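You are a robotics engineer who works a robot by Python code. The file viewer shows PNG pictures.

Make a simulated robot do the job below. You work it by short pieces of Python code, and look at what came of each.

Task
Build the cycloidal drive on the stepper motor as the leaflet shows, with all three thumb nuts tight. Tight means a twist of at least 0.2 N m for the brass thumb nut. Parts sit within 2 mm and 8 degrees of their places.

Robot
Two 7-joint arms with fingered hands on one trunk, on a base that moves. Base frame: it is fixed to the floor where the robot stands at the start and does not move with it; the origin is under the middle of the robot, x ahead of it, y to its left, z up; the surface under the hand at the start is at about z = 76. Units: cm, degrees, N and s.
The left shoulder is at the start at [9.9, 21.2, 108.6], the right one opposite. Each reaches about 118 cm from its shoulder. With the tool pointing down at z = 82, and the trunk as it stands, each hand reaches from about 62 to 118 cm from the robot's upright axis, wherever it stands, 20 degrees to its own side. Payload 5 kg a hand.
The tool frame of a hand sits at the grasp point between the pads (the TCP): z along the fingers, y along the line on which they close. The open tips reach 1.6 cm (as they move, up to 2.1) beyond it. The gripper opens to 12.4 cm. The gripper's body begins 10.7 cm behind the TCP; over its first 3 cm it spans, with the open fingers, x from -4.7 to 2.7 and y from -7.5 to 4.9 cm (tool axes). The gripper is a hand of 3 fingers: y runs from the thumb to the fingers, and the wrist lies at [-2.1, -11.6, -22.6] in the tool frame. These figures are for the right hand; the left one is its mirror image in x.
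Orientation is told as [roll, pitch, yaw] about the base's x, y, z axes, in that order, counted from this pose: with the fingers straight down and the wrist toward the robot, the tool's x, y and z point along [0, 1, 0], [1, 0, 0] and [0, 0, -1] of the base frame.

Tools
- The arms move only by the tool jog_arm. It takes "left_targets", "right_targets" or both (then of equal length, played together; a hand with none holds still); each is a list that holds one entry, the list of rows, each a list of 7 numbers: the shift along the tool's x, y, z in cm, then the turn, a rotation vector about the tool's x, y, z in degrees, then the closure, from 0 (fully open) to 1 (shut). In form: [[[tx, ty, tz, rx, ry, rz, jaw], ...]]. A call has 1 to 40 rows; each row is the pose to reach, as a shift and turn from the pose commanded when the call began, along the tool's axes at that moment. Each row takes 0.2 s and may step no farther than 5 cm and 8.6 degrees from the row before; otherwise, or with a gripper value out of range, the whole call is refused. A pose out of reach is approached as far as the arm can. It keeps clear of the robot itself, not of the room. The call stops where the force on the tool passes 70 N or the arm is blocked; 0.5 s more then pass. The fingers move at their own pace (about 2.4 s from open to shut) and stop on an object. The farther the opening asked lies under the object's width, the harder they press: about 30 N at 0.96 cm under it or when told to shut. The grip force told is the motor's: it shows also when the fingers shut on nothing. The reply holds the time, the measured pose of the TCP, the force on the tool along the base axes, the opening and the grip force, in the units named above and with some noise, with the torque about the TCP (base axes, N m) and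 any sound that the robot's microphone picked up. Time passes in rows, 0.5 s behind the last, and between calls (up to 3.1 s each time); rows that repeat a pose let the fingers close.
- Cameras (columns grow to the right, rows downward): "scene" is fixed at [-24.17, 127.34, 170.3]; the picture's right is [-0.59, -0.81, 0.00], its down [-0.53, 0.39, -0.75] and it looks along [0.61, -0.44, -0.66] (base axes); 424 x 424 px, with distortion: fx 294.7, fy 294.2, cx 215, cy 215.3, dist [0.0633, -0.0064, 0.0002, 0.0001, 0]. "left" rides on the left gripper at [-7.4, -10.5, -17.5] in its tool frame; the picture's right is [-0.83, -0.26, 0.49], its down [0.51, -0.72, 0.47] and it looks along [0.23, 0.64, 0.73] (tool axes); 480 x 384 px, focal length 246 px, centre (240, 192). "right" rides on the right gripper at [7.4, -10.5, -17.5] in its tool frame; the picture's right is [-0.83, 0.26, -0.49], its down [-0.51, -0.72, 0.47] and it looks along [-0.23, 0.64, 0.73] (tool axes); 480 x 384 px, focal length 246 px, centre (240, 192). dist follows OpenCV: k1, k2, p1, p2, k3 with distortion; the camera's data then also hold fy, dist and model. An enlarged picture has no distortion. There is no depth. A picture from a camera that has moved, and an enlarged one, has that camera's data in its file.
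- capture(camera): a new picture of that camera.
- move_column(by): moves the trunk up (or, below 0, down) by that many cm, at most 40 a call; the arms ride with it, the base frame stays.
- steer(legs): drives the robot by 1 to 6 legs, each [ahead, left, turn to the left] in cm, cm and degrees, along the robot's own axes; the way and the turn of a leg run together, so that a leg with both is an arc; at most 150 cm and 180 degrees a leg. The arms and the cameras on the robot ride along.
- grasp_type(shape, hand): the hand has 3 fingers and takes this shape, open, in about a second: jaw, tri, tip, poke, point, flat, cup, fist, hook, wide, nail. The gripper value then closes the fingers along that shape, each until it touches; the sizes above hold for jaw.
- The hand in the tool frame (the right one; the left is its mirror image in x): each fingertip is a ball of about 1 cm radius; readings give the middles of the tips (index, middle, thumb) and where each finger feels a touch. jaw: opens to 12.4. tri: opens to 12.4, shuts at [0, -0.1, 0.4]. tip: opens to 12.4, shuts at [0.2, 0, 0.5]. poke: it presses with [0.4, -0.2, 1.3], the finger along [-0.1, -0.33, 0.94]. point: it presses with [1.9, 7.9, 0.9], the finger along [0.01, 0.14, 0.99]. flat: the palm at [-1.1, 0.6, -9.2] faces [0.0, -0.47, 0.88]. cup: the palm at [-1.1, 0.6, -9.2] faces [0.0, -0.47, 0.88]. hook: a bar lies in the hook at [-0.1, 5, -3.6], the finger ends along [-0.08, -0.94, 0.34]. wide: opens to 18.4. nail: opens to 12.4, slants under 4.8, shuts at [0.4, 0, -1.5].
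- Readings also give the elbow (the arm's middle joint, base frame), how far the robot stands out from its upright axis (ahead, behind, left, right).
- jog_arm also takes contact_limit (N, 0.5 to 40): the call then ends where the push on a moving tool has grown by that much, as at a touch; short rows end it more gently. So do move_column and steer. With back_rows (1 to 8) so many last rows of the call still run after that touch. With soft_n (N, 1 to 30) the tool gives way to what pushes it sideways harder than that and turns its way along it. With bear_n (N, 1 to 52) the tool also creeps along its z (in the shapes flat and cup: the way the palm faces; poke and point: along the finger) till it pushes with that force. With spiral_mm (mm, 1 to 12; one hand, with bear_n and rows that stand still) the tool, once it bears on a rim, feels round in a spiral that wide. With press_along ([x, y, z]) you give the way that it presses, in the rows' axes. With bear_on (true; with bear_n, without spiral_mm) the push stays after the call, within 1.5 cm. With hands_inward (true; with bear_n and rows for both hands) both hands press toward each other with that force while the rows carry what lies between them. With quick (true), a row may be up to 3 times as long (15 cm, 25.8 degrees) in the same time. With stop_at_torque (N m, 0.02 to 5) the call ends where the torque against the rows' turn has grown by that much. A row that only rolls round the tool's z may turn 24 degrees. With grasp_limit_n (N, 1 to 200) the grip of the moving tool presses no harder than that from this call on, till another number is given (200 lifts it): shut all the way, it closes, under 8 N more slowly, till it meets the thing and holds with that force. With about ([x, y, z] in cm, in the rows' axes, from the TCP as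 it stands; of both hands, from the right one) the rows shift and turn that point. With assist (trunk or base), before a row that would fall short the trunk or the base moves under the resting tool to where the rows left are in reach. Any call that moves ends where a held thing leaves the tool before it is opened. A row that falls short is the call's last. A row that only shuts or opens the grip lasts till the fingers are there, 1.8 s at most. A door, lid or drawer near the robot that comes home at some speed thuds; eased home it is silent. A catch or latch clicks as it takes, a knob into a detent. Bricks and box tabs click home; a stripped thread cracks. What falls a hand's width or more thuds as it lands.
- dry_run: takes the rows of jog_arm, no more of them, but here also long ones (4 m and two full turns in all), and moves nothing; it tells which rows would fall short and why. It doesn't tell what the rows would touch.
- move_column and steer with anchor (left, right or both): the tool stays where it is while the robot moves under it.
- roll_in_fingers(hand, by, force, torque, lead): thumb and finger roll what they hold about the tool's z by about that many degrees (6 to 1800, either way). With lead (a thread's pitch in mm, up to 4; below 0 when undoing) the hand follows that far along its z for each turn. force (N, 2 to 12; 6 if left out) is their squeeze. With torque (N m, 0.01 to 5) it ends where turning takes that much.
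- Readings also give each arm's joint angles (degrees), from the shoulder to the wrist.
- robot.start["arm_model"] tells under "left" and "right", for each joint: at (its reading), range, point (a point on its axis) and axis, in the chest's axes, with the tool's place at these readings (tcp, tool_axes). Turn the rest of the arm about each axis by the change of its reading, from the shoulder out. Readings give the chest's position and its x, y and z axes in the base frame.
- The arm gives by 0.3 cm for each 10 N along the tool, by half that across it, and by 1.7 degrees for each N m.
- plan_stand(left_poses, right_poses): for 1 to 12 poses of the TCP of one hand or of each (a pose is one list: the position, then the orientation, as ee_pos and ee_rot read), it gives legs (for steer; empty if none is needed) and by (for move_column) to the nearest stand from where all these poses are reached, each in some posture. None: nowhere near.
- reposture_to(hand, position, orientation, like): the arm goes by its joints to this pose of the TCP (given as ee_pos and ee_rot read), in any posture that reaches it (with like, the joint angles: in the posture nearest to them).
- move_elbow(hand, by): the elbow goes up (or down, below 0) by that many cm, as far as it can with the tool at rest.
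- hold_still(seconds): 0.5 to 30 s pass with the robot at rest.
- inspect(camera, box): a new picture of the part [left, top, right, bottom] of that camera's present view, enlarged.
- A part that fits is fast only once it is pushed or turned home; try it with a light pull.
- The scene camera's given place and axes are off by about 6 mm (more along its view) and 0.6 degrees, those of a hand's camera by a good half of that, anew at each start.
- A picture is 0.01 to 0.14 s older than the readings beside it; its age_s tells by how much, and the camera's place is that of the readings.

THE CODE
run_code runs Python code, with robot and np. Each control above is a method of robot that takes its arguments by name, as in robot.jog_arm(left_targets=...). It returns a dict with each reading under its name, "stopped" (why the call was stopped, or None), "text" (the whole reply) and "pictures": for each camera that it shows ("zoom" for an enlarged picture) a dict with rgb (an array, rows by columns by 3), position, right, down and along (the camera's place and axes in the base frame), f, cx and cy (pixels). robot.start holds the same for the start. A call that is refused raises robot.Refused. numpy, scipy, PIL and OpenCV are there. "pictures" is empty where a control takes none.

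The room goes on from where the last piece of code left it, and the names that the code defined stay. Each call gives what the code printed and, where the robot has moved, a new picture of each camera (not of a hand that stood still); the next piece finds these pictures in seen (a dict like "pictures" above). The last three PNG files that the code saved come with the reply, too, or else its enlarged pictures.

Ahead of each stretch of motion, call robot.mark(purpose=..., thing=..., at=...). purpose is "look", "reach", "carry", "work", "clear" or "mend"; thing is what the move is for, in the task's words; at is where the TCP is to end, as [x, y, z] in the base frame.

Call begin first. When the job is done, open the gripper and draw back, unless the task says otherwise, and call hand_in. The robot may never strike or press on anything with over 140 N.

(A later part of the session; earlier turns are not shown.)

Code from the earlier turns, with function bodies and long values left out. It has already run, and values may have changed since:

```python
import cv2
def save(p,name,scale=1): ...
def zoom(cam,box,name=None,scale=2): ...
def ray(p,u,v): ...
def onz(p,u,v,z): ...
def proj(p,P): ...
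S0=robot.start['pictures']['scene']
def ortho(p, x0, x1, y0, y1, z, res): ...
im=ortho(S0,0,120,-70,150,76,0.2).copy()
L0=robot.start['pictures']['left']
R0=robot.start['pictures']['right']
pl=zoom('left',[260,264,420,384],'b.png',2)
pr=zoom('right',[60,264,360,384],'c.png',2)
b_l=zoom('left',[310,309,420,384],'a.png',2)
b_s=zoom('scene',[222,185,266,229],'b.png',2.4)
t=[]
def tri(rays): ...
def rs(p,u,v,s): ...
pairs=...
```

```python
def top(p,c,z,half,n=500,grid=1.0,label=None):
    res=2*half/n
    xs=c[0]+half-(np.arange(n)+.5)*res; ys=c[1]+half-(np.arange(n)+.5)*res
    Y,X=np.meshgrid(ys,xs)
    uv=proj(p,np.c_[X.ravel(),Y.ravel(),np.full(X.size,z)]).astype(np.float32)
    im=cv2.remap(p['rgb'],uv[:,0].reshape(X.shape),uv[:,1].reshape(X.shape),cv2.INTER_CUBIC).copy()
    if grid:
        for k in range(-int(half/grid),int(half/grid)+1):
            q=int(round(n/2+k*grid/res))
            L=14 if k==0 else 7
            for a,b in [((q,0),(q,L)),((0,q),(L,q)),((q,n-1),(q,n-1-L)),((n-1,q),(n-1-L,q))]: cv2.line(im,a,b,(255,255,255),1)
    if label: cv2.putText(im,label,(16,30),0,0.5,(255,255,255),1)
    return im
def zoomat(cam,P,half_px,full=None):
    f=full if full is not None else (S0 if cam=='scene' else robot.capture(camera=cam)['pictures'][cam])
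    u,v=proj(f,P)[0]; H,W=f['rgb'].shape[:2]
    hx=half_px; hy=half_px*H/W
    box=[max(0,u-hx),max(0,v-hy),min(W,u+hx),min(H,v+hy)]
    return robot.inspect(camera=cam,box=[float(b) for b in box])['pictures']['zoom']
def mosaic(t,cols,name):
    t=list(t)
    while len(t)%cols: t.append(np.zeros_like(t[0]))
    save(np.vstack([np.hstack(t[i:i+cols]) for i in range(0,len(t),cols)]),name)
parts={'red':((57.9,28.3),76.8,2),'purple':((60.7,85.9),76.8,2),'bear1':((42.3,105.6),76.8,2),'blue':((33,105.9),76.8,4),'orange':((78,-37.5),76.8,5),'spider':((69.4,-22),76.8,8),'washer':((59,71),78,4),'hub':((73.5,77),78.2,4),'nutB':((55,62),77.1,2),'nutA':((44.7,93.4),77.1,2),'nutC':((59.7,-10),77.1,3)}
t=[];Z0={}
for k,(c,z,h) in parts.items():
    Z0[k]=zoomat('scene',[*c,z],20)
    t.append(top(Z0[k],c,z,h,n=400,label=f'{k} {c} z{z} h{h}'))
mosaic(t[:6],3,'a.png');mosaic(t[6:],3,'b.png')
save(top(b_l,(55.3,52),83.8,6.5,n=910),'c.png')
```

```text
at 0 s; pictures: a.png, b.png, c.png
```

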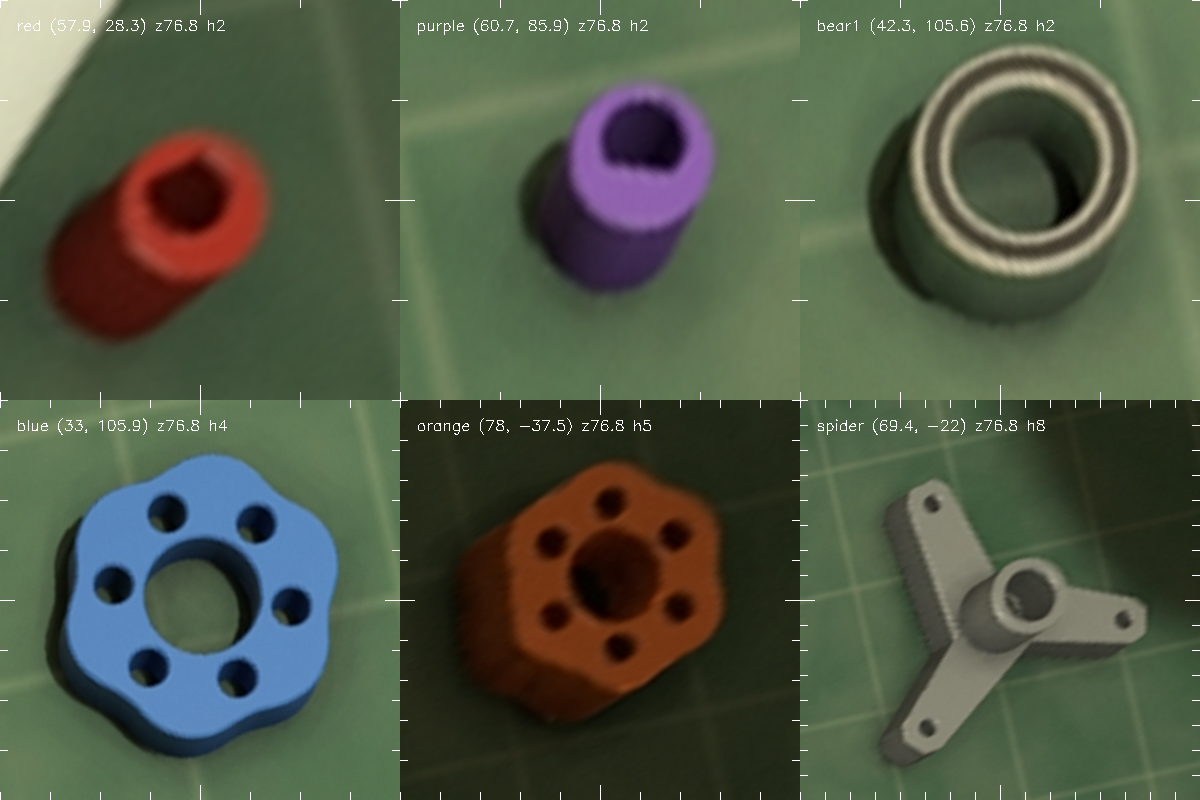

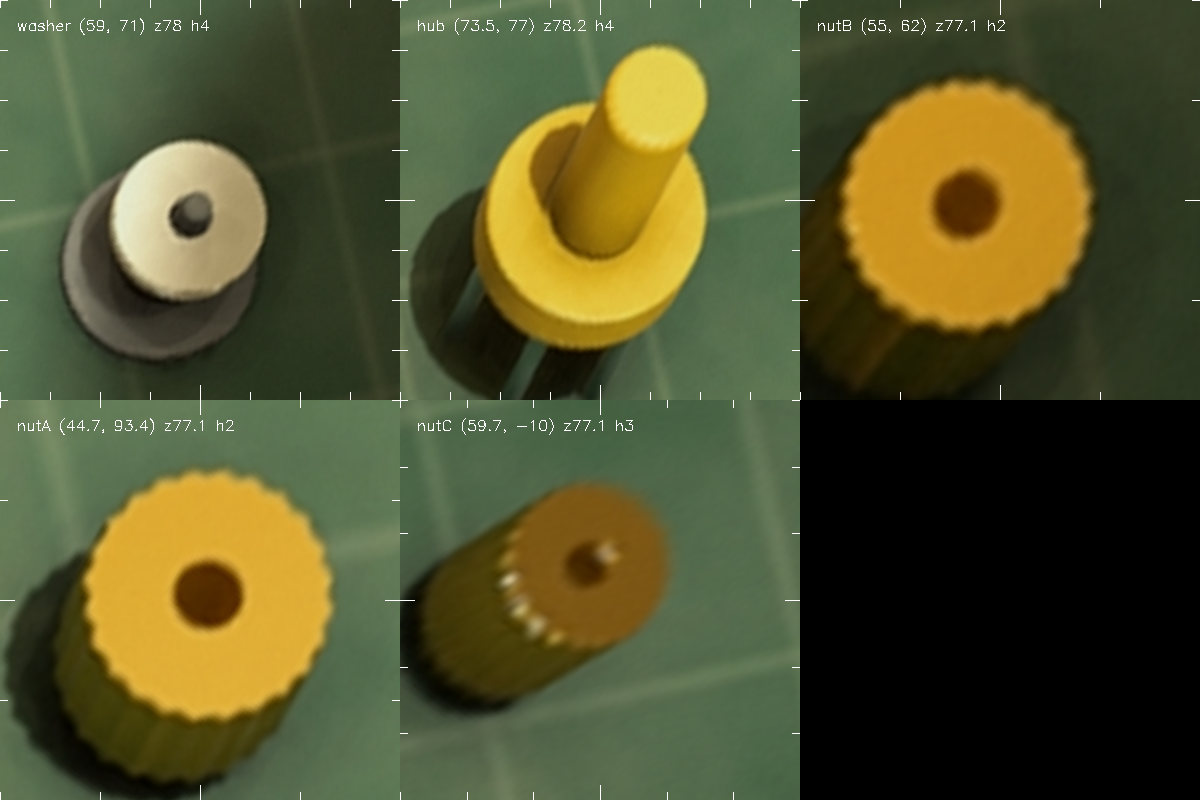

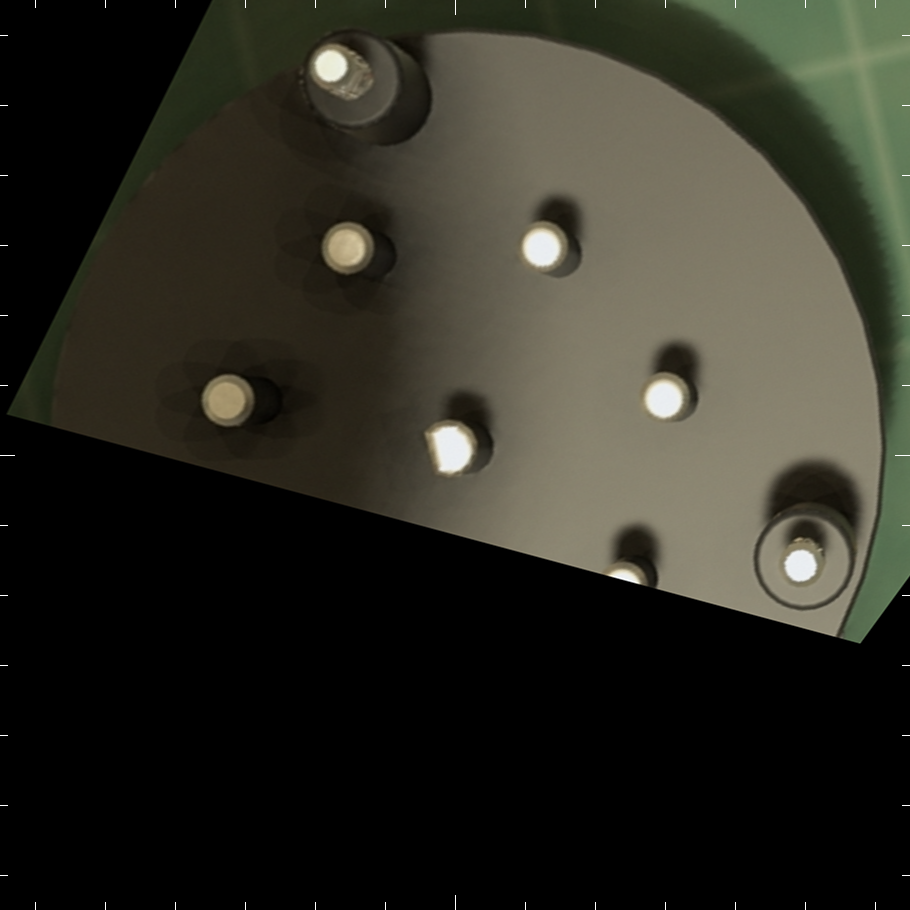

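```python
from scipy.spatial.transform import Rotation as Rot
from scipy.optimize import least_squares
AM=robot.start['arm_model']
R00=np.array([[0,1,0],[1,0,0],[0,0,-1.]]).T
def Rtool(rpy): return Rot.from_euler('xyz',rpy,degrees=True).as_matrix()@R00
def rpy_of(R): return Rot.from_matrix(R@R00.T).as_euler('xyz',degrees=True)
def fk(h,q,full=False):
    m=AM[h]; T=np.eye(4); pts=[]
    for i in range(7):
        ax=np.array(m['axis'][i]);ax=ax/np.linalg.norm(ax);p=np.array(m['point'][i])
        pts.append(T[:3,:3]@p+T[:3,3])
        R=Rot.from_rotvec(ax*np.radians(q[i]-m['at'][i])).as_matrix()
        A=np.eye(4);A[:3,:3]=R;A[:3,3]=p-R@p;T=T@A
    P=T[:3,:3]@np.array(m['tcp'])+T[:3,3]; R=T[:3,:3]@np.array(m['tool_axes']).T
    return (P,R,np.array(pts)) if full else (P,R)
CH=np.array(robot.start['chest position']);CR=np.array(robot.start['chest axes']).T
for h in ('left','right'):
    P,R,pts=fk(h,robot.start[h+'_joint angles'],True); print(CH+CR@P,rpy_of(CR@R)); print(CH+pts@CR.T)
def ik(h,P,R,chest,q0=None,w=0.02):
    c,cr=chest; Pc=cr.T@(np.array(P)-c); Rc=cr.T@R
    rg=np.array(AM[h]['range']); mid=rg.mean(1); half=(rg[:,1]-rg[:,0])/2
    q0=np.clip(np.array(AM[h]['at']) if q0 is None else q0,rg[:,0]+.1,rg[:,1]-.1)
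    def f(q):
        p,r=fk(h,q); return np.r_[p-Pc,Rot.from_matrix(r@Rc.T).as_rotvec()*30,w*10*((q-mid)/half)**3]
    s=least_squares(f,q0,bounds=(rg[:,0],rg[:,1]),max_nfev=60)
    e=f(s.x); return s.x,np.linalg.norm(e[:6]),np.min(np.minimum(s.x-rg[:,0],rg[:,1]-s.x))
TA=np.radians(12.9); ea=np.array([np.cos(TA),np.sin(TA),0]); eb=np.array([-np.sin(TA),np.cos(TA),0])
def chest_at(a,b,dz=0):
    Rz=Rot.from_euler('z',TA).as_matrix(); return (ea*a+eb*b+Rz@CH+[0,0,dz],Rz@CR)
M0=np.array([55.35,52.05,82.5])
for (a,b) in [(-10,30),(-20,30)]:
    ch=chest_at(a,b); print('stand',a,b)
    for h in ('left','right'):
        out=[]
        for yaw in range(-90,121,30):
            q,e,m=ik(h,M0,Rtool([0,0,yaw]),ch); out.append(f'{yaw}:{e:.1f}/{m:.0f}')
        print(h,out)
```

```text
[ 66.286  53.059 106.723] [-0.091 -0.079 -0.025]
[[  9.915  12.73  108.59 ]
 [  9.915  21.11  108.59 ]
 [ 14.372  33.927 103.898]
 [ 27.32   63.86   95.492]
 [ 37.328  63.183 106.065]
 [ 54.681  55.23  129.25 ]
 [ 57.995  55.221 124.866]]
[ 80.57    0.071 103.833] [-0.016 -0.047  0.025]
[[  9.915 -12.86  108.59 ]
 [  9.915 -21.23  108.59 ]
 [ 23.039 -24.798 104.009]
 [ 55.109 -30.871  95.698]
 [ 61.913 -21.975 105.037]
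 [ 68.97   -2.068 126.376]
 [ 72.281  -2.068 121.991]]
stand -10 30
left ['-90:0.0/36', '-60:0.0/43', '-30:0.0/34', '0:0.0/29', '30:0.0/23', '60:0.0/16', '90:0.0/12', '120:0.0/2']
right ['-90:16.0/0', '-60:0.0/13', '-30:0.0/17', '0:0.0/12', '30:0.0/28', '60:0.0/40', '90:0.0/47', '120:0.0/38']
stand -20 30
left ['-90:0.0/31', '-60:0.0/44', '-30:0.0/48', '0:0.0/38', '30:0.0/22', '60:0.0/19', '90:0.2/0', '120:7.6/0']
right ['-90:0.0/4', '-60:4.5/0', '-30:0.0/14', '0:0.0/21', '30:0.0/37', '60:0.0/45', '90:0.0/43', '120:0.0/33']
at 0 s; pictures: none, as the robot has not moved
```

```python
def ab(P): return np.array([P@ea,P@eb,P[2]])
def W(a,b,z): return ea*a+eb*b+np.array([0,0,z])
bl=onz(L0,283,337,76.1);br=onz(L0,473,170,76.1); print('omni bottom',ab(bl),ab(br))
# top right corner: on plane b=b(br)
def onb(p,u,v,b):
    o,d=ray(p,u,v); return o+d*(b-o@eb)/(d@eb)
print('omni top right',ab(onb(L0,387,4,ab(br)[1])),'top left',ab(onb(S0,194,151,ab(bl)[1])))
s_bl=onz(R0,64,269,76.1); print('servo bl',ab(s_bl),'tl',ab(onb(R0,124,69,ab(s_bl)[1])), 'br',ab(onz(S0,303,144,76.1)))
c_bl=onz(S0,61,333,76.1);c_br=onz(S0,156,257,76.1); print('cyc',ab(c_bl),ab(c_br),'tr',ab(onb(S0,120,193,ab(c_br)[1])))
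print('wall',ab(onz(S0,137,217,76)),ab(onz(S0,190,184,76)))
print('servo case',ab(onz(S0,117,331,76.2)),ab(onz(S0,145,308,76.2)),ab(onz(S0,106,317,76.2)))
P0={'red':(57.9,28.35,76.4),'bear1':(42.7,105.35,76.4),'blue':(33.1,105.85,76.4),'washer':(58.7,71.2,77.5),'purple':(61.15,85.5,76.4),'bear2':(75.7,1.8,76.4),'orange':(78.6,-37.9,76.4),'hub':(73.3,77.1,80),'spider':(68.7,-22.2,77),'nutA':(44.75,93.3,76.5),'nutB':(54.95,62.35,76.5),'nutC':(60.2,-9.8,76.5)}
for k,v in P0.items(): print(k,ab(np.array(v)))
tests={'right':[('red',-20),('bear2',13),('orange',-10),('spider',0),('nutC',0),('M',52),('M',13)],'left':[('bear1',30),('blue',30),('washer',13),('purple',35),('hub',13),('nutA',20),('nutB',13),('M',-31),('M',13)]}
for (a,b,dz) in [(-8,22,0),(-14,22,0),(-14,26,0),(-18,22,0)]:
    ch=chest_at(a,b,dz); print('stand',a,b,dz)
    for h in tests:
        out=[]
        for k,yaw in tests[h]:
            P=M0 if k=='M' else np.array(P0[k])
            q,e,m=ik(h,P,Rtool([0,0,yaw]),ch); q2,e2,m2=ik(h,np.r_[P[:2],93],Rtool([0,0,yaw]),ch,q)
            out.append(f'{k}{yaw}:{e:.1f}/{m:.0f}/{m2:.0f}')
        print(h,out)
```

```text
omni bottom [75.602 46.869 76.1  ] [77.489  3.448 76.1  ]
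omni top right [ 92.976   3.448 102.278] top left [ 89.03   46.869 105.746]
servo bl [79.953 -2.994 76.1  ] tl [ 94.946  -2.994 102.304] br [ 79.083 -45.225  76.1  ]
cyc [ 75.324 125.427  76.1  ] [76.984 84.06  76.1  ] tr [ 93.022  84.06  101.499]
wall [103.438  73.399  76.   ] [103.699  36.919  76.   ]
servo case [ 61.898 113.393  76.2  ] [ 61.591 102.08   76.2  ] [ 69.037 112.885  76.2  ]
red [62.768 14.708 76.4  ]
bear1 [65.142 93.158 76.4  ]
blue [55.896 95.789 76.4  ]
washer [73.114 56.298 77.5  ]
purple [78.695 69.69  76.4  ]
bear2 [ 74.191 -15.145  76.4  ]
orange [ 68.155 -54.491  76.4  ]
hub [88.663 58.79  80.   ]
spider [ 62.01  -36.977  77.   ]
nutA [64.45  80.955 76.5  ]
nutB [67.483 48.509 76.5  ]
nutC [ 56.493 -22.992  76.5  ]
stand -8 22 0
right ['red-20:0.0/18/15', 'bear213:0.0/43/39', 'orange-10:0.0/52/41', 'spider0:0.0/39/38', 'nutC0:0.0/20/19', 'M52:0.0/40/40', 'M13:0.0/23/26']
left ['bear130:0.0/47/44', 'blue30:0.0/48/45', 'washer13:0.0/40/37', 'purple35:0.0/39/31', 'hub13:0.0/43/38', 'nutA20:0.0/44/43', 'nutB13:0.0/29/28', 'M-31:0.0/31/32', 'M13:0.0/24/24']
stand -14 22 0
right ['red-20:0.0/9/17', 'bear213:0.0/41/35', 'orange-10:0.0/46/41', 'spider0:0.0/47/40', 'nutC0:0.0/28/27', 'M52:0.0/41/41', 'M13:0.0/31/28']
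left ['bear130:0.0/50/41', 'blue30:0.0/56/50', 'washer13:0.0/46/38', 'purple35:0.0/39/31', 'hub13:0.0/45/40', 'nutA20:0.0/49/40', 'nutB13:0.0/38/36', 'M-31:0.0/41/42', 'M13:0.0/33/33']
stand -14 26 0
right ['red-20:0.0/12/17', 'bear213:0.0/40/33', 'orange-10:0.0/44/41', 'spider0:0.0/49/41', 'nutC0:0.0/31/30', 'M52:0.0/43/42', 'M13:0.0/26/29']
left ['bear130:0.0/44/38', 'blue30:0.0/50/50', 'washer13:0.0/43/39', 'purple35:0.0/38/35', 'hub13:0.0/45/40', 'nutA20:0.0/46/39', 'nutB13:0.0/37/33', 'M-31:0.0/41/41', 'M13:0.0/34/32']
stand -18 22 0
right ['red-20:0.0/14/19', 'bear213:0.0/41/40', 'orange-10:0.0/47/38', 'spider0:0.0/40/35', 'nutC0:0.0/34/32', 'M52:0.0/39/39', 'M13:0.0/31/30']
left ['bear130:0.0/47/38', 'blue30:0.0/48/44', 'washer13:0.0/44/41', 'purple35:0.0/38/29', 'hub13:0.0/45/43', 'nutA20:0.0/48/39', 'nutB13:0.0/41/37', 'M-31:0.0/48/44', 'M13:0.0/34/34']
at 0 s; pictures: none, as the robot has not moved
```

```python
for i in range(4):
    r=robot.capture(camera='right'); p=r['pictures']['right']; print(p['position'],p['along'],p['right'])
print(r.keys()); print(r['text'])
r=robot.dry_run(right_targets=[[[0,0,0,0,0,0,0]]]); print(r.keys()); print(r['text'])
print(robot.plan_stand(left_poses=[[*P0['blue'],0,0,30],[*P0['hub'],0,0,13],[*M0,0,0,-30]],right_poses=[[*P0['orange'],0,0,-10],[*P0['red'],0,0,-20],[*M0,0,0,50]]))
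help(robot)
```

```text
[ 70.16   7.48 121.38] [ 0.641 -0.233 -0.731] [ 0.261 -0.83   0.493]
[ 70.16   7.48 121.38] [ 0.641 -0.233 -0.731] [ 0.261 -0.83   0.493]
[ 70.16   7.48 121.38] [ 0.641 -0.233 -0.731] [ 0.261 -0.83   0.493]
[ 70.16   7.48 121.38] [ 0.641 -0.233 -0.731] [ 0.261 -0.83   0.493]
dict_keys(['stopped', 'text', 'taken', 'pictures'])
taken
dict_keys(['stopped', 'text', 'every row is in reach', 'right fingertips at the last pose, as now bent (base frame)', 'pictures'])
every row is in reach
right fingertips at the last pose, as now bent (base frame): [[87.7, 1.0, 103.4], [87.8, -1.5, 103.3], [73.4, 0.1, 103.6]]
{'stopped': None, 'text': 'legs: [[7.5, 7.5, 0.0]]\nby: 0.0', 'legs': [[7.5, 7.5, 0.0]], 'by': 0.0, 'pictures': {}}
Help on Robot in module __main__ object:

class Robot(builtins.object)
 |  Methods defined here:
 |
 |  __getattr__(self, name)
 |
 |  __init__(self)
 |      Initialize self.  See help(type(self)) for accurate signature.
 |
 |  ----------------------------------------------------------------------
 |  Data descriptors defined here:
 |
 |  __dict__
 |      dictionary for instance variables
 |
 |  __weakref__
 |      list of weak references to the object
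 |
 |  ----------------------------------------------------------------------
 |  Data and other attributes defined here:
 |
 |  Refused = <class '__main__.Refused'>
at 0 s; pictures: scene
```

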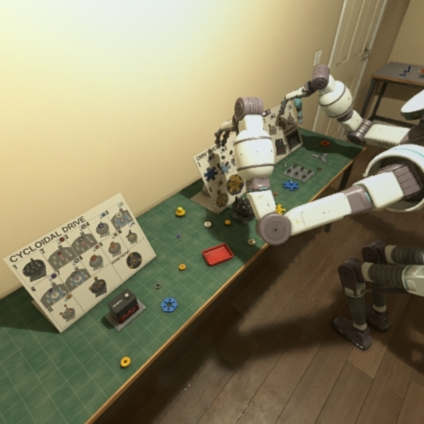

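```python
LOG=[]
def rec(r):
    global ST
    ST=r; LOG.append(r); return r
def brief(r,hs=('left','right')):
    print('t',r.get('time'),'stopped:',r['stopped'])
    for h in hs:
        if h+'_ee_pos' in r: print(h,r[h+'_ee_pos'],r[h+'_ee_rot'],'F',r[h+'_contact_force'],'T',r[h+'_ft_torque'],'w',r[h+'_width'],'g',r[h+'_gripper_force'],r[h+'_fingertips'])
robot.mark(purpose='reach',thing='red cam (stand at the table)',at=[62.0,36.8,103.7])
r=rec(robot.steer(legs=[[-14.4,20.5,12.8]])); print(r['text'])
```

```text
time: 2.9
left_ee_pos: [36.68, 85.21, 106.83]
left_ee_rot: [0.0, 0.0, 12.3]
left_contact_force: [0.3, 0.0, -0.4]
left_ft_torque: [0.0, 0.02, 0.02]
left_width: 12.36
left_gripper_force: 0.1
left_shape: jaw
left_fingertips: [[-0.9, 7.07, 0.46], [1.62, 7.14, 0.52], [-0.04, -7.18, 0.19]]
left_joint angles: [79.7, 63.2, 1.5, 108.0, 66.6, -105.5, 16.0]
left_elbow: [-3.86, 87.66, 95.61]
right_ee_pos: [61.8, 36.38, 103.94]
right_ee_rot: [0.0, 0.0, 12.2]
right_contact_force: [-0.9, -0.6, -0.4]
right_ft_torque: [-0.01, -0.03, -0.01]
right_width: 12.38
right_gripper_force: 0.1
right_shape: jaw
right_fingertips: [[0.93, 7.18, 0.43], [-1.61, 7.19, 0.5], [-0.04, -7.21, 0.24]]
right_joint angles: [106.9, 14.4, -40.5, 100.2, 34.9, -115.2, 47.1]
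right_elbow: [43.59, 0.69, 96.08]
trunk travel left (down, up): [-27.5, 28.8]
robot x, y, heading: [-16.65, 19.26, 12.0]
stands out: [90.1, 29.7, 72.8, 39.3]
chest position: [-8.74, 21.01, 109.7]
chest axes: [[0.7893, 0.1706, -0.5898], [-0.2115, 0.9774, -0.0004], [0.5764, 0.125, 0.8076]]
at 3 s; pictures: scene, right, left
```

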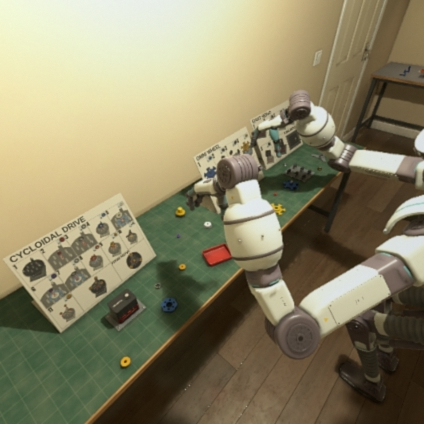

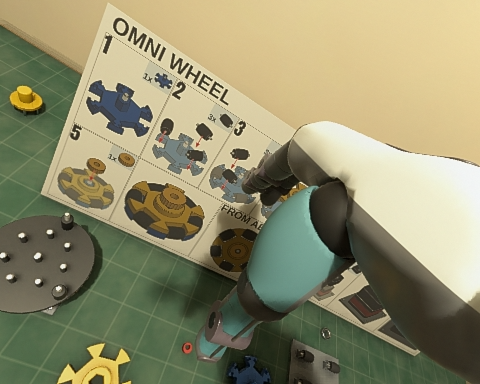

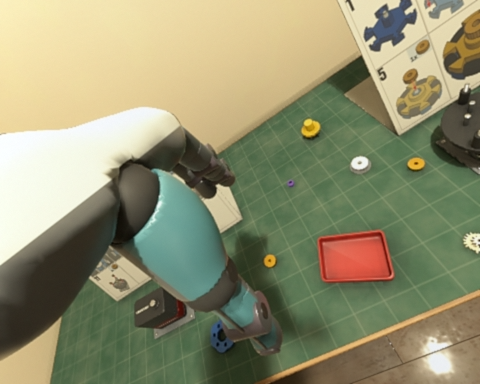

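```python
def camR(p): return np.array([p['right'],p['down'],p['along']]).T
def toolpose(r,h): return np.array(r[h+'_ee_pos']),Rtool(r[h+'_ee_rot'])
for h in ('left','right'):
    for r,p in ((robot.start,robot.start['pictures'][h]),(ST,seen[h])):
        P,R=toolpose(r,h); print(h,R.T@(p['position']-P),(R.T@camR(p)).T.ravel())
R1=seen['right'];L1=seen['left'];S1=seen['scene']
r1_m=zoomat('right',[55.35,52.05,83.8],50,R1); save(r1_m,'a.png',2)
r1_red=zoomat('right',P0['red'],30,R1); 
t=[top(r1_red,P0['red'],76.8,2,label='red')]
L1z={}
for k,z,h in [('purple',76.8,2),('washer',77.3,3),('hub',78.2,4),('nutB',77.1,2),('nutA',77.1,2)]:
    L1z[k]=zoomat('left',P0[k],30,L1); t.append(top(L1z[k],P0[k],z,h,label=k))
mosaic(t,3,'b.png')
save(top(r1_m,(55.35,52.05),83.8,7,n=980),'c.png')
```

```text
left [ -7.549 -10.576 -17.528] [-0.83  -0.262  0.492  0.507 -0.722  0.471  0.232  0.64   0.732]
left [ -7.474 -10.646 -17.34 ] [-0.829 -0.262  0.493  0.508 -0.721  0.472  0.232  0.642  0.731]
right [  7.333 -10.433 -17.637] [-0.829  0.262 -0.494 -0.509 -0.721  0.471 -0.233  0.642  0.731]
right [  7.269 -10.337 -17.51 ] [-0.83   0.262 -0.493 -0.508 -0.721  0.472 -0.232  0.642  0.731]
at 3 s; pictures: a.png, b.png, c.png
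```

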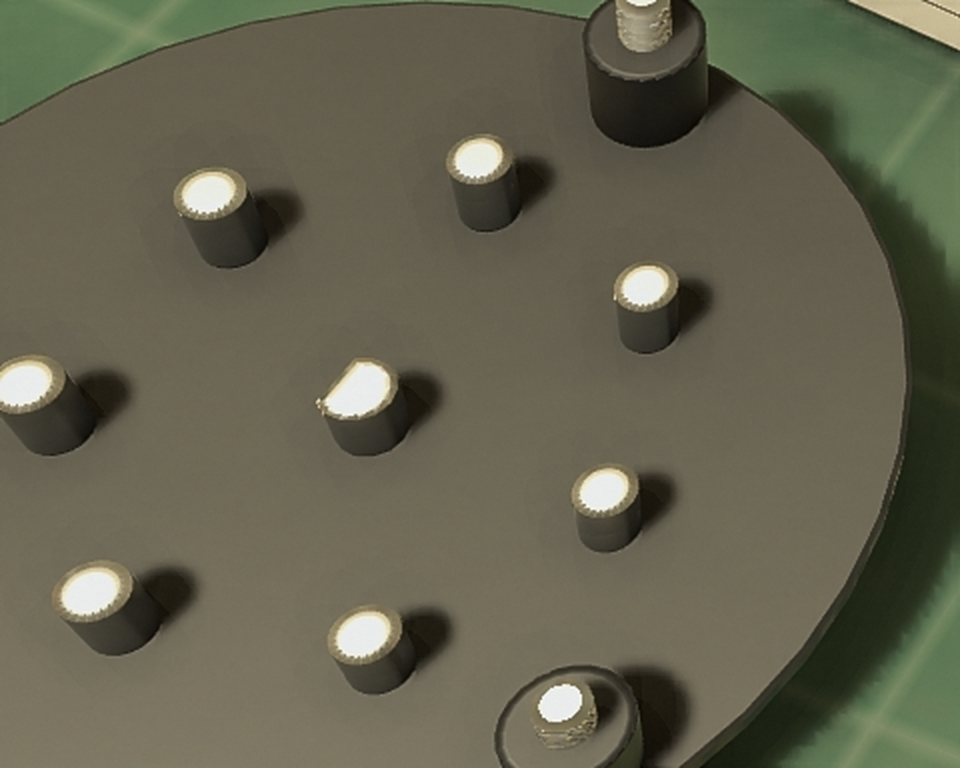

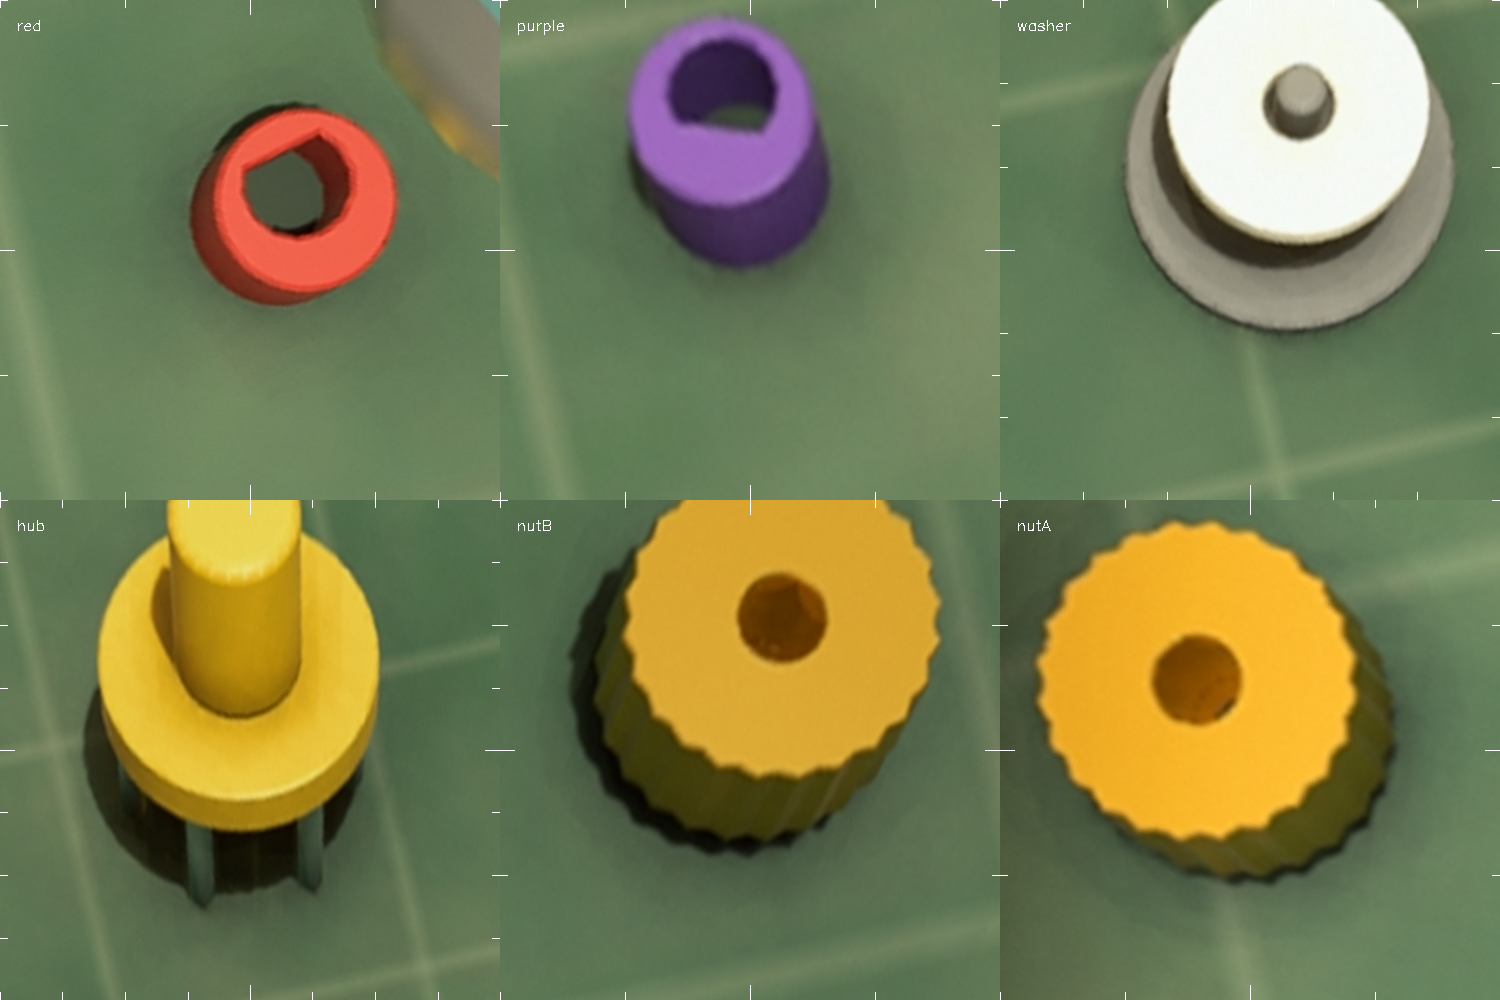

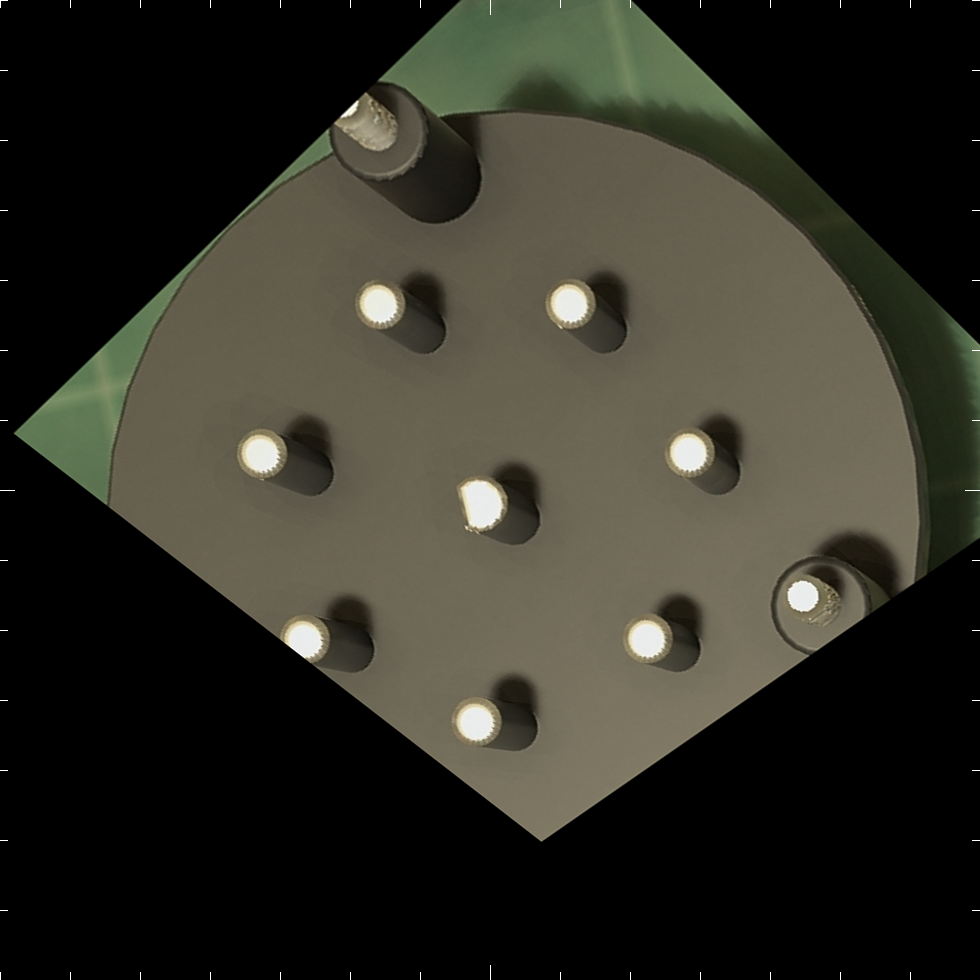

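```python
for p in (L0,L1,R0,R1): print(p['position'],p['along'],p['right'])
def ortho_ab(p,a0,a1,b0,b1,z,res):
    A=np.arange(a1,a0,-res);B=np.arange(b1,b0,-res);Bm,Am=np.meshgrid(B,A)
    P=Am.ravel()[:,None]*ea+Bm.ravel()[:,None]*eb+np.array([0,0,z])
    uv=proj(p,P).astype(np.float32); uv[((P-p['position'])@p['along'])<=0]=-100
    return cv2.remap(p['rgb'],uv[:,0].reshape(Am.shape),uv[:,1].reshape(Am.shape),cv2.INTER_CUBIC)
save(np.vstack([ortho_ab(L1,45,100,-10,110,76,0.1),ortho_ab(R1,45,100,-10,110,76,0.1)]),'a.png')
```

```text
[ 55.7   45.64 124.22] [ 0.642  0.231 -0.731] [-0.263 -0.83  -0.492]
[ 27.87  75.64 124.17] [ 0.578  0.363 -0.731] [-0.08  -0.866 -0.493]
[ 70.16   7.48 121.38] [ 0.641 -0.233 -0.731] [ 0.261 -0.83   0.493]
[ 50.16  41.3  121.45] [ 0.677 -0.091 -0.731] [ 0.431 -0.756  0.493]
at 3 s; pictures: a.png
```

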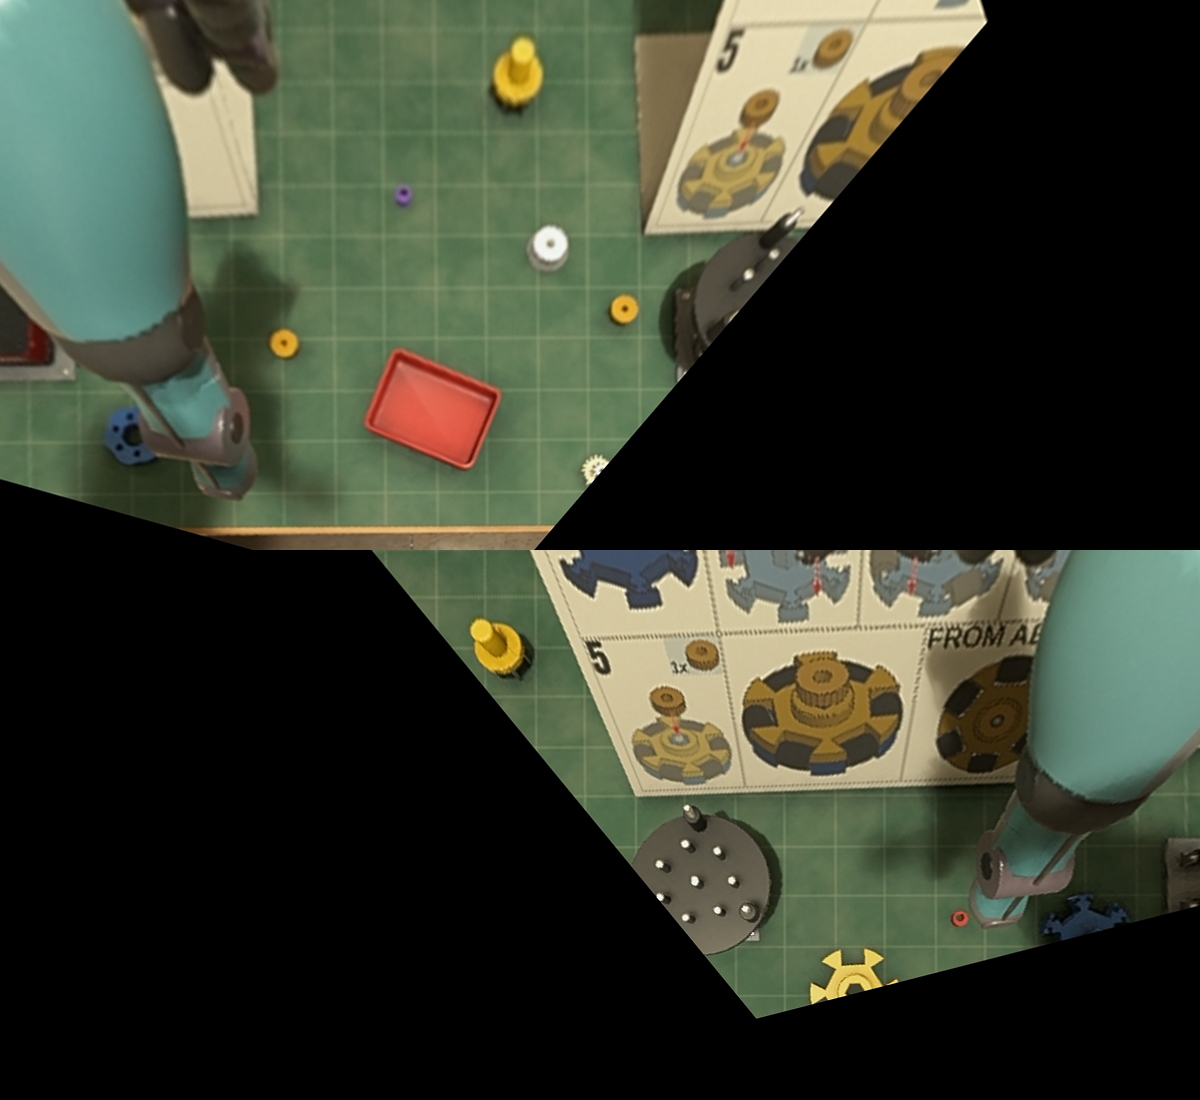

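```python
from scipy.ndimage import map_coordinates, gaussian_filter1d
def hires(cam,n=3):
    f=robot.capture(camera=cam)['pictures'][cam]; H,W_=f['rgb'].shape[:2]
    big=np.zeros((H*n,W_*n,3),np.uint8)
    for i in range(n):
        for j in range(n):
            z=robot.inspect(camera=cam,box=[j*W_/n,i*H/n,(j+1)*W_/n,(i+1)*H/n])['pictures']['zoom']
            assert abs(z['cx']-(240*n-j*W_))<0.3 and abs(z['cy']-(192*n-i*H))<0.3,(z['cx'],z['cy'],i,j)
            big[i*H:(i+1)*H,j*W_:(j+1)*W_]=z['rgb']
    q=dict(f); q['rgb']=big; q['f']=F0*n; q['cx']=240.*n; q['cy']=192.*n; q['cam']=cam
    q['nom']=(np.array(f['position']),Rot.from_matrix(camR(f)).as_matrix())
    return q
F0=1074.2/(480/110); print(F0,738.5/3,393.9/1.6)
def samp(p,P,gray=False):
    uv=proj(p,P.reshape(-1,3))-0.5
    bad=((P.reshape(-1,3)-p['position'])@p['along'])<=1
    uv[bad]=-100
    uv=uv.astype(np.float32); n=len(uv); m=(n+999)//1000
    uv=np.vstack([uv,np.zeros((m*1000-n,2),np.float32)]).reshape(m,1000,2)
    o=cv2.remap(p['rgb'],uv[...,0],uv[...,1],cv2.INTER_LINEAR).reshape(-1,3)[:n]
    return o.reshape(*P.shape[:-1],3).astype(float)
def setpose(p,pos,R):
    q=dict(p); q['position']=np.array(pos); q['right'],q['down'],q['along']=R[:,0],R[:,1],R[:,2]; return q
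GRID=dict(a0=50.5,b0=1.4,s=5.0,z=76.0)
def gridobs(p,span):
    g=GRID; obs=[]
    offs=np.linspace(-span,span,int(span/0.0125)*2+1); al=np.linspace(-0.3,0.3,7)
    for d,(e1,e2,c1,c2) in enumerate([(ea,eb,g['a0']+g['s']*np.arange(0,11),g['b0']+g['s']*np.arange(-14,28)),(eb,ea,g['b0']+g['s']*np.arange(-14,28),g['a0']+g['s']*np.arange(-1,10))]):
        ts=(c2[:,None]+np.array([0.9,1.7,2.5,3.3,4.1])).ravel()
        C=(c1[:,None,None]*e1+ts[None,:,None]*e2+np.array([0,0,g['z']])).reshape(-1,3)
        uv=proj(p,C); H,W_=p['rgb'].shape[:2]; dep=(C-p['position'])@p['along']
        ok=(dep>5)&(uv[:,0]>15)&(uv[:,0]<W_-15)&(uv[:,1]>15)&(uv[:,1]<H-15)&(np.linalg.norm(C-p['position'],axis=1)<3.0*(p['position'][2]-g['z']))&(C@ea>48)&(C@ea<102)
        C=C[ok]
        if not len(C): continue
        I=samp(p,C[:,None,None,:]+offs[None,:,None,None]*e1+al[None,None,:,None]*e2)
        green=((I[...,1]>I[...,0]*1.0)&(I[...,1]>I[...,2]*1.08)&(I[...,1]>18)).mean((1,2))>0.97
        pr=np.log(I[...,0].mean(2)+I[...,1].mean(2)*0.3+5)
        r=-gaussian_filter1d(pr,5,axis=1,order=2,mode='nearest')*25
        for i in np.where(green)[0]:
            k=np.argmax(r[i,10:-10])+10
            if r[i,k]<0.02 or k in(10,len(offs)-11): continue
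            y0,y1,y2=r[i,k-1:k+2]; dk=0.5*(y0-y2)/(y0-2*y1+y2)
            o=offs[k]+dk*(offs[1]-offs[0])
            obs.append((*proj(p,C[i]+o*e1)[0],d,C[i]@e1))
    return np.array(obs)
def gridres(p,obs,pos,R):
    D=np.c_[(obs[:,0]-p['cx'])/p['f'],(obs[:,1]-p['cy'])/p['f'],np.ones(len(obs))]@R.T
    t=(GRID['z']-pos[2])/D[:,2]; X=pos+D*t[:,None]
    return (np.where(obs[:,2]==0,X@ea,X@eb)-obs[:,3])*30/np.linalg.norm(X-pos,axis=1)
def gridfit(p,spans=(1.0,0.4,0.3),verbose=True):
    for span in spans:
        obs=gridobs(p,span); pos0=np.array(p['position']); R0_=Rot.from_matrix(camR(p)).as_matrix()
        def f(x): return np.r_[gridres(p,obs,pos0+x[:3],Rot.from_rotvec(x[3:]).as_matrix()@R0_),x[:3]*0.003,x[3:]*0.1]
        s=least_squares(f,np.zeros(6),loss='cauchy',f_scale=0.1 if span>0.5 else 0.02)
        p=setpose(p,pos0+s.x[:3],Rot.from_rotvec(s.x[3:]).as_matrix()@R0_)
    e=f(s.x)[:-6]; sd=1.48*np.median(abs(e)); cov=np.linalg.inv(s.jac.T@s.jac)*sd**2
    p['obs']=obs; p['sd']=np.sqrt(np.diag(cov))
    if verbose: print('grid n',len(obs),'sd %.4f'%sd,'inl %.2f'%np.mean(abs(e)<0.04),'pos',p['position'],'+-',p['sd'][:3],'dpos',p['position']-p['nom'][0],'drot',np.degrees(Rot.from_matrix(camR(p)@p['nom'][1].T).as_rotvec()))
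    return p
def top(p,c,z,half,n=500,grid=1.0,label=None):
    res=2*half/n
    xs=c[0]+half-(np.arange(n)+.5)*res; ys=c[1]+half-(np.arange(n)+.5)*res
    Y,X=np.meshgrid(ys,xs)
    uv=(proj(p,np.c_[X.ravel(),Y.ravel(),np.full(X.size,z)])-0.5).astype(np.float32)
    im=cv2.remap(p['rgb'],uv[:,0].reshape(X.shape),uv[:,1].reshape(X.shape),cv2.INTER_CUBIC).copy()
    if grid:
        for k in range(-int(half/grid),int(half/grid)+1):
            q=int(round(n/2+k*grid/res)); L=14 if k==0 else 7
            for a,b in [((q,0),(q,L)),((0,q),(L,q)),((q,n-1),(q,n-1-L)),((n-1,q),(n-1-L,q))]: cv2.line(im,a,b,(255,255,255),1)
    if label: cv2.putText(im,label,(16,30),0,0.5,(255,255,255),1)
    return im
import time; t0=time.time()
HL1=hires('left',6);HR1=hires('right',6); print(time.time()-t0)
GL1=gridfit(HL1);GR1=gridfit(HR1); print(time.time()-t0)
save(cv2.resize(HR1['rgb'],(960,768),interpolation=cv2.INTER_AREA),'a.png')
```

```text
246.17083333333335 246.16666666666666 246.18749999999997
32.29713416099548
grid n 1078 sd 0.0226 inl 0.67 pos [ 28.059  75.855 123.571] +- [0.015 0.017 0.017] dpos [ 0.189  0.215 -0.599] drot [-0.235  0.385 -0.375]
grid n 483 sd 0.0284 inl 0.65 pos [ 50.25   41.069 121.386] +- [0.076 0.027 0.045] dpos [ 0.09  -0.231 -0.064] drot [ 0.327  0.019 -0.055]
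34.17629957199097
at 3 s; pictures: a.png
```

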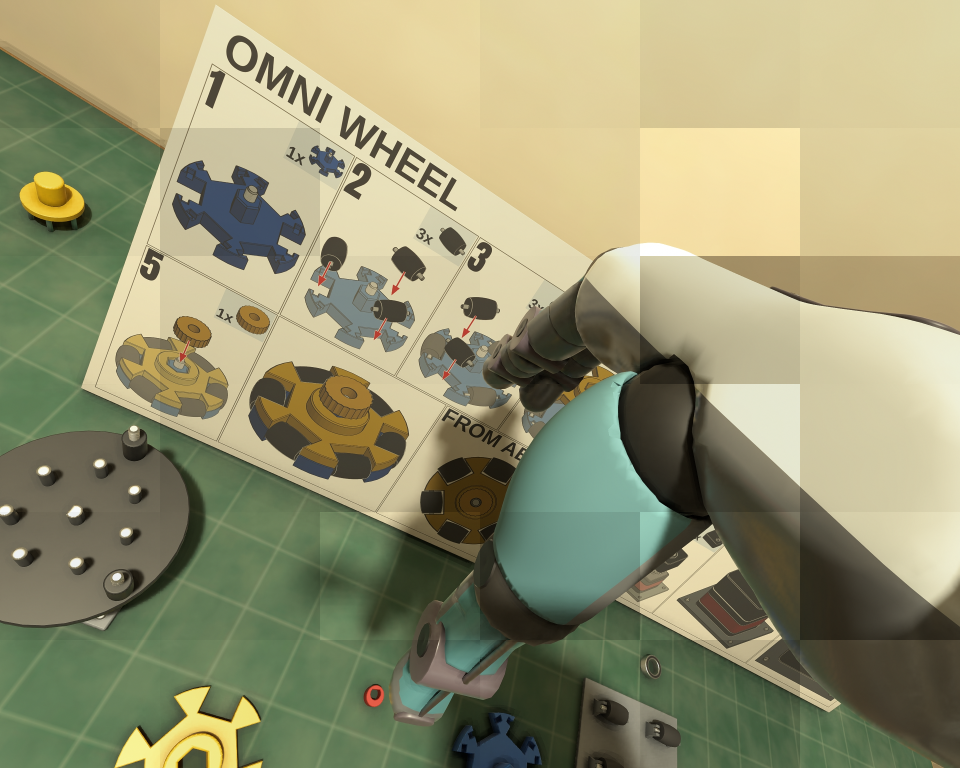

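```python
for p in (GL1,GR1):
    o=p['obs']; e=gridres(p,o,p['position'],camR(p))
    for d in (0,1):
        print(d,[(round(float(c),1),int(m.sum()),round(float(np.median(e[m])),3),round(float(1.48*np.median(abs(e[m]-np.median(e[m])))),3)) for c in np.unique(o[o[:,2]==d,3].round(2)) for m in [(o[:,2]==d)&(abs(o[:,3]-c)<0.1)] if m.sum()>5])
im=top(GL1,(50,80),76,12,n=960,grid=0)
save(im,'a.png')
im=cv2.resize(GL1['rgb'],(1440,1152),interpolation=cv2.INTER_AREA).copy()
o=GL1['obs']; e=gridres(GL1,o,GL1['position'],camR(GL1))
for (u,v,_,_),k in zip(o,e): cv2.circle(im,(int(u/2),int(v/2)),2,(255,0,0) if abs(k)>0.04 else (0,0,255),-1)
save(im,'b.png')
```

```text
0 [(50.5, 46, -0.009, 0.003), (55.5, 48, 0.057, 0.006), (60.5, 70, -0.009, 0.002), (65.5, 66, 0.053, 0.005), (70.5, 68, -0.007, 0.001), (75.5, 70, 0.049, 0.003), (80.5, 45, -0.006, 0.002), (85.5, 42, 0.045, 0.002), (90.5, 30, -0.007, 0.001), (95.5, 42, 0.04, 0.003), (100.5, 45, -0.007, 0.002)]
1 [(41.4, 10, 0.014, 0.002), (46.4, 21, -0.046, 0.005), (51.4, 46, 0.01, 0.002), (56.4, 42, -0.052, 0.011), (61.4, 46, 0.008, 0.002), (66.4, 42, -0.047, 0.01), (71.4, 44, 0.008, 0.003), (76.4, 52, -0.051, 0.014), (81.4, 49, 0.007, 0.003), (86.4, 18, -0.052, 0.006), (101.4, 12, 0.007, 0.001), (106.4, 9, -0.044, 0.002), (111.4, 8, 0.011, 0.001), (116.4, 13, -0.033, 0.003), (121.4, 20, 0.017, 0.002), (126.4, 18, -0.024, 0.003), (131.4, 21, 0.021, 0.001), (136.4, 25, -0.015, 0.002)]
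0 [(55.5, 7, 0.012, 0.001), (60.5, 29, -0.064, 0.002), (65.5, 27, 0.005, 0.001), (70.5, 43, -0.059, 0.01), (75.5, 74, 0.005, 0.001), (80.5, 18, -0.029, 0.003), (85.5, 9, 0.01, 0.001), (95.5, 13, 0.019, 0.001), (100.5, 16, -0.023, 0.001)]
1 [(-43.6, 6, -0.014, 0.003), (-38.6, 7, 0.027, 0.004), (-33.6, 9, -0.01, 0.005), (-28.6, 9, 0.035, 0.006), (-23.6, 11, -0.008, 0.003), (-18.6, 9, 0.039, 0.004), (-13.6, 8, -0.01, 0.013), (-8.6, 7, 0.046, 0.002), (-3.6, 10, -0.004, 0.004), (6.4, 8, -0.001, 0.01), (11.4, 7, 0.055, 0.016), (16.4, 17, -0.007, 0.004), (21.4, 19, 0.061, 0.004), (26.4, 15, -0.012, 0.001), (31.4, 21, 0.058, 0.002), (36.4, 7, -0.02, 0.001), (51.4, 12, 0.047, 0.001), (56.4, 18, -0.006, 0.006), (61.4, 8, 0.049, 0.001), (66.4, 8, 0.001, 0.003)]
at 3 s; pictures: a.png, b.png
```

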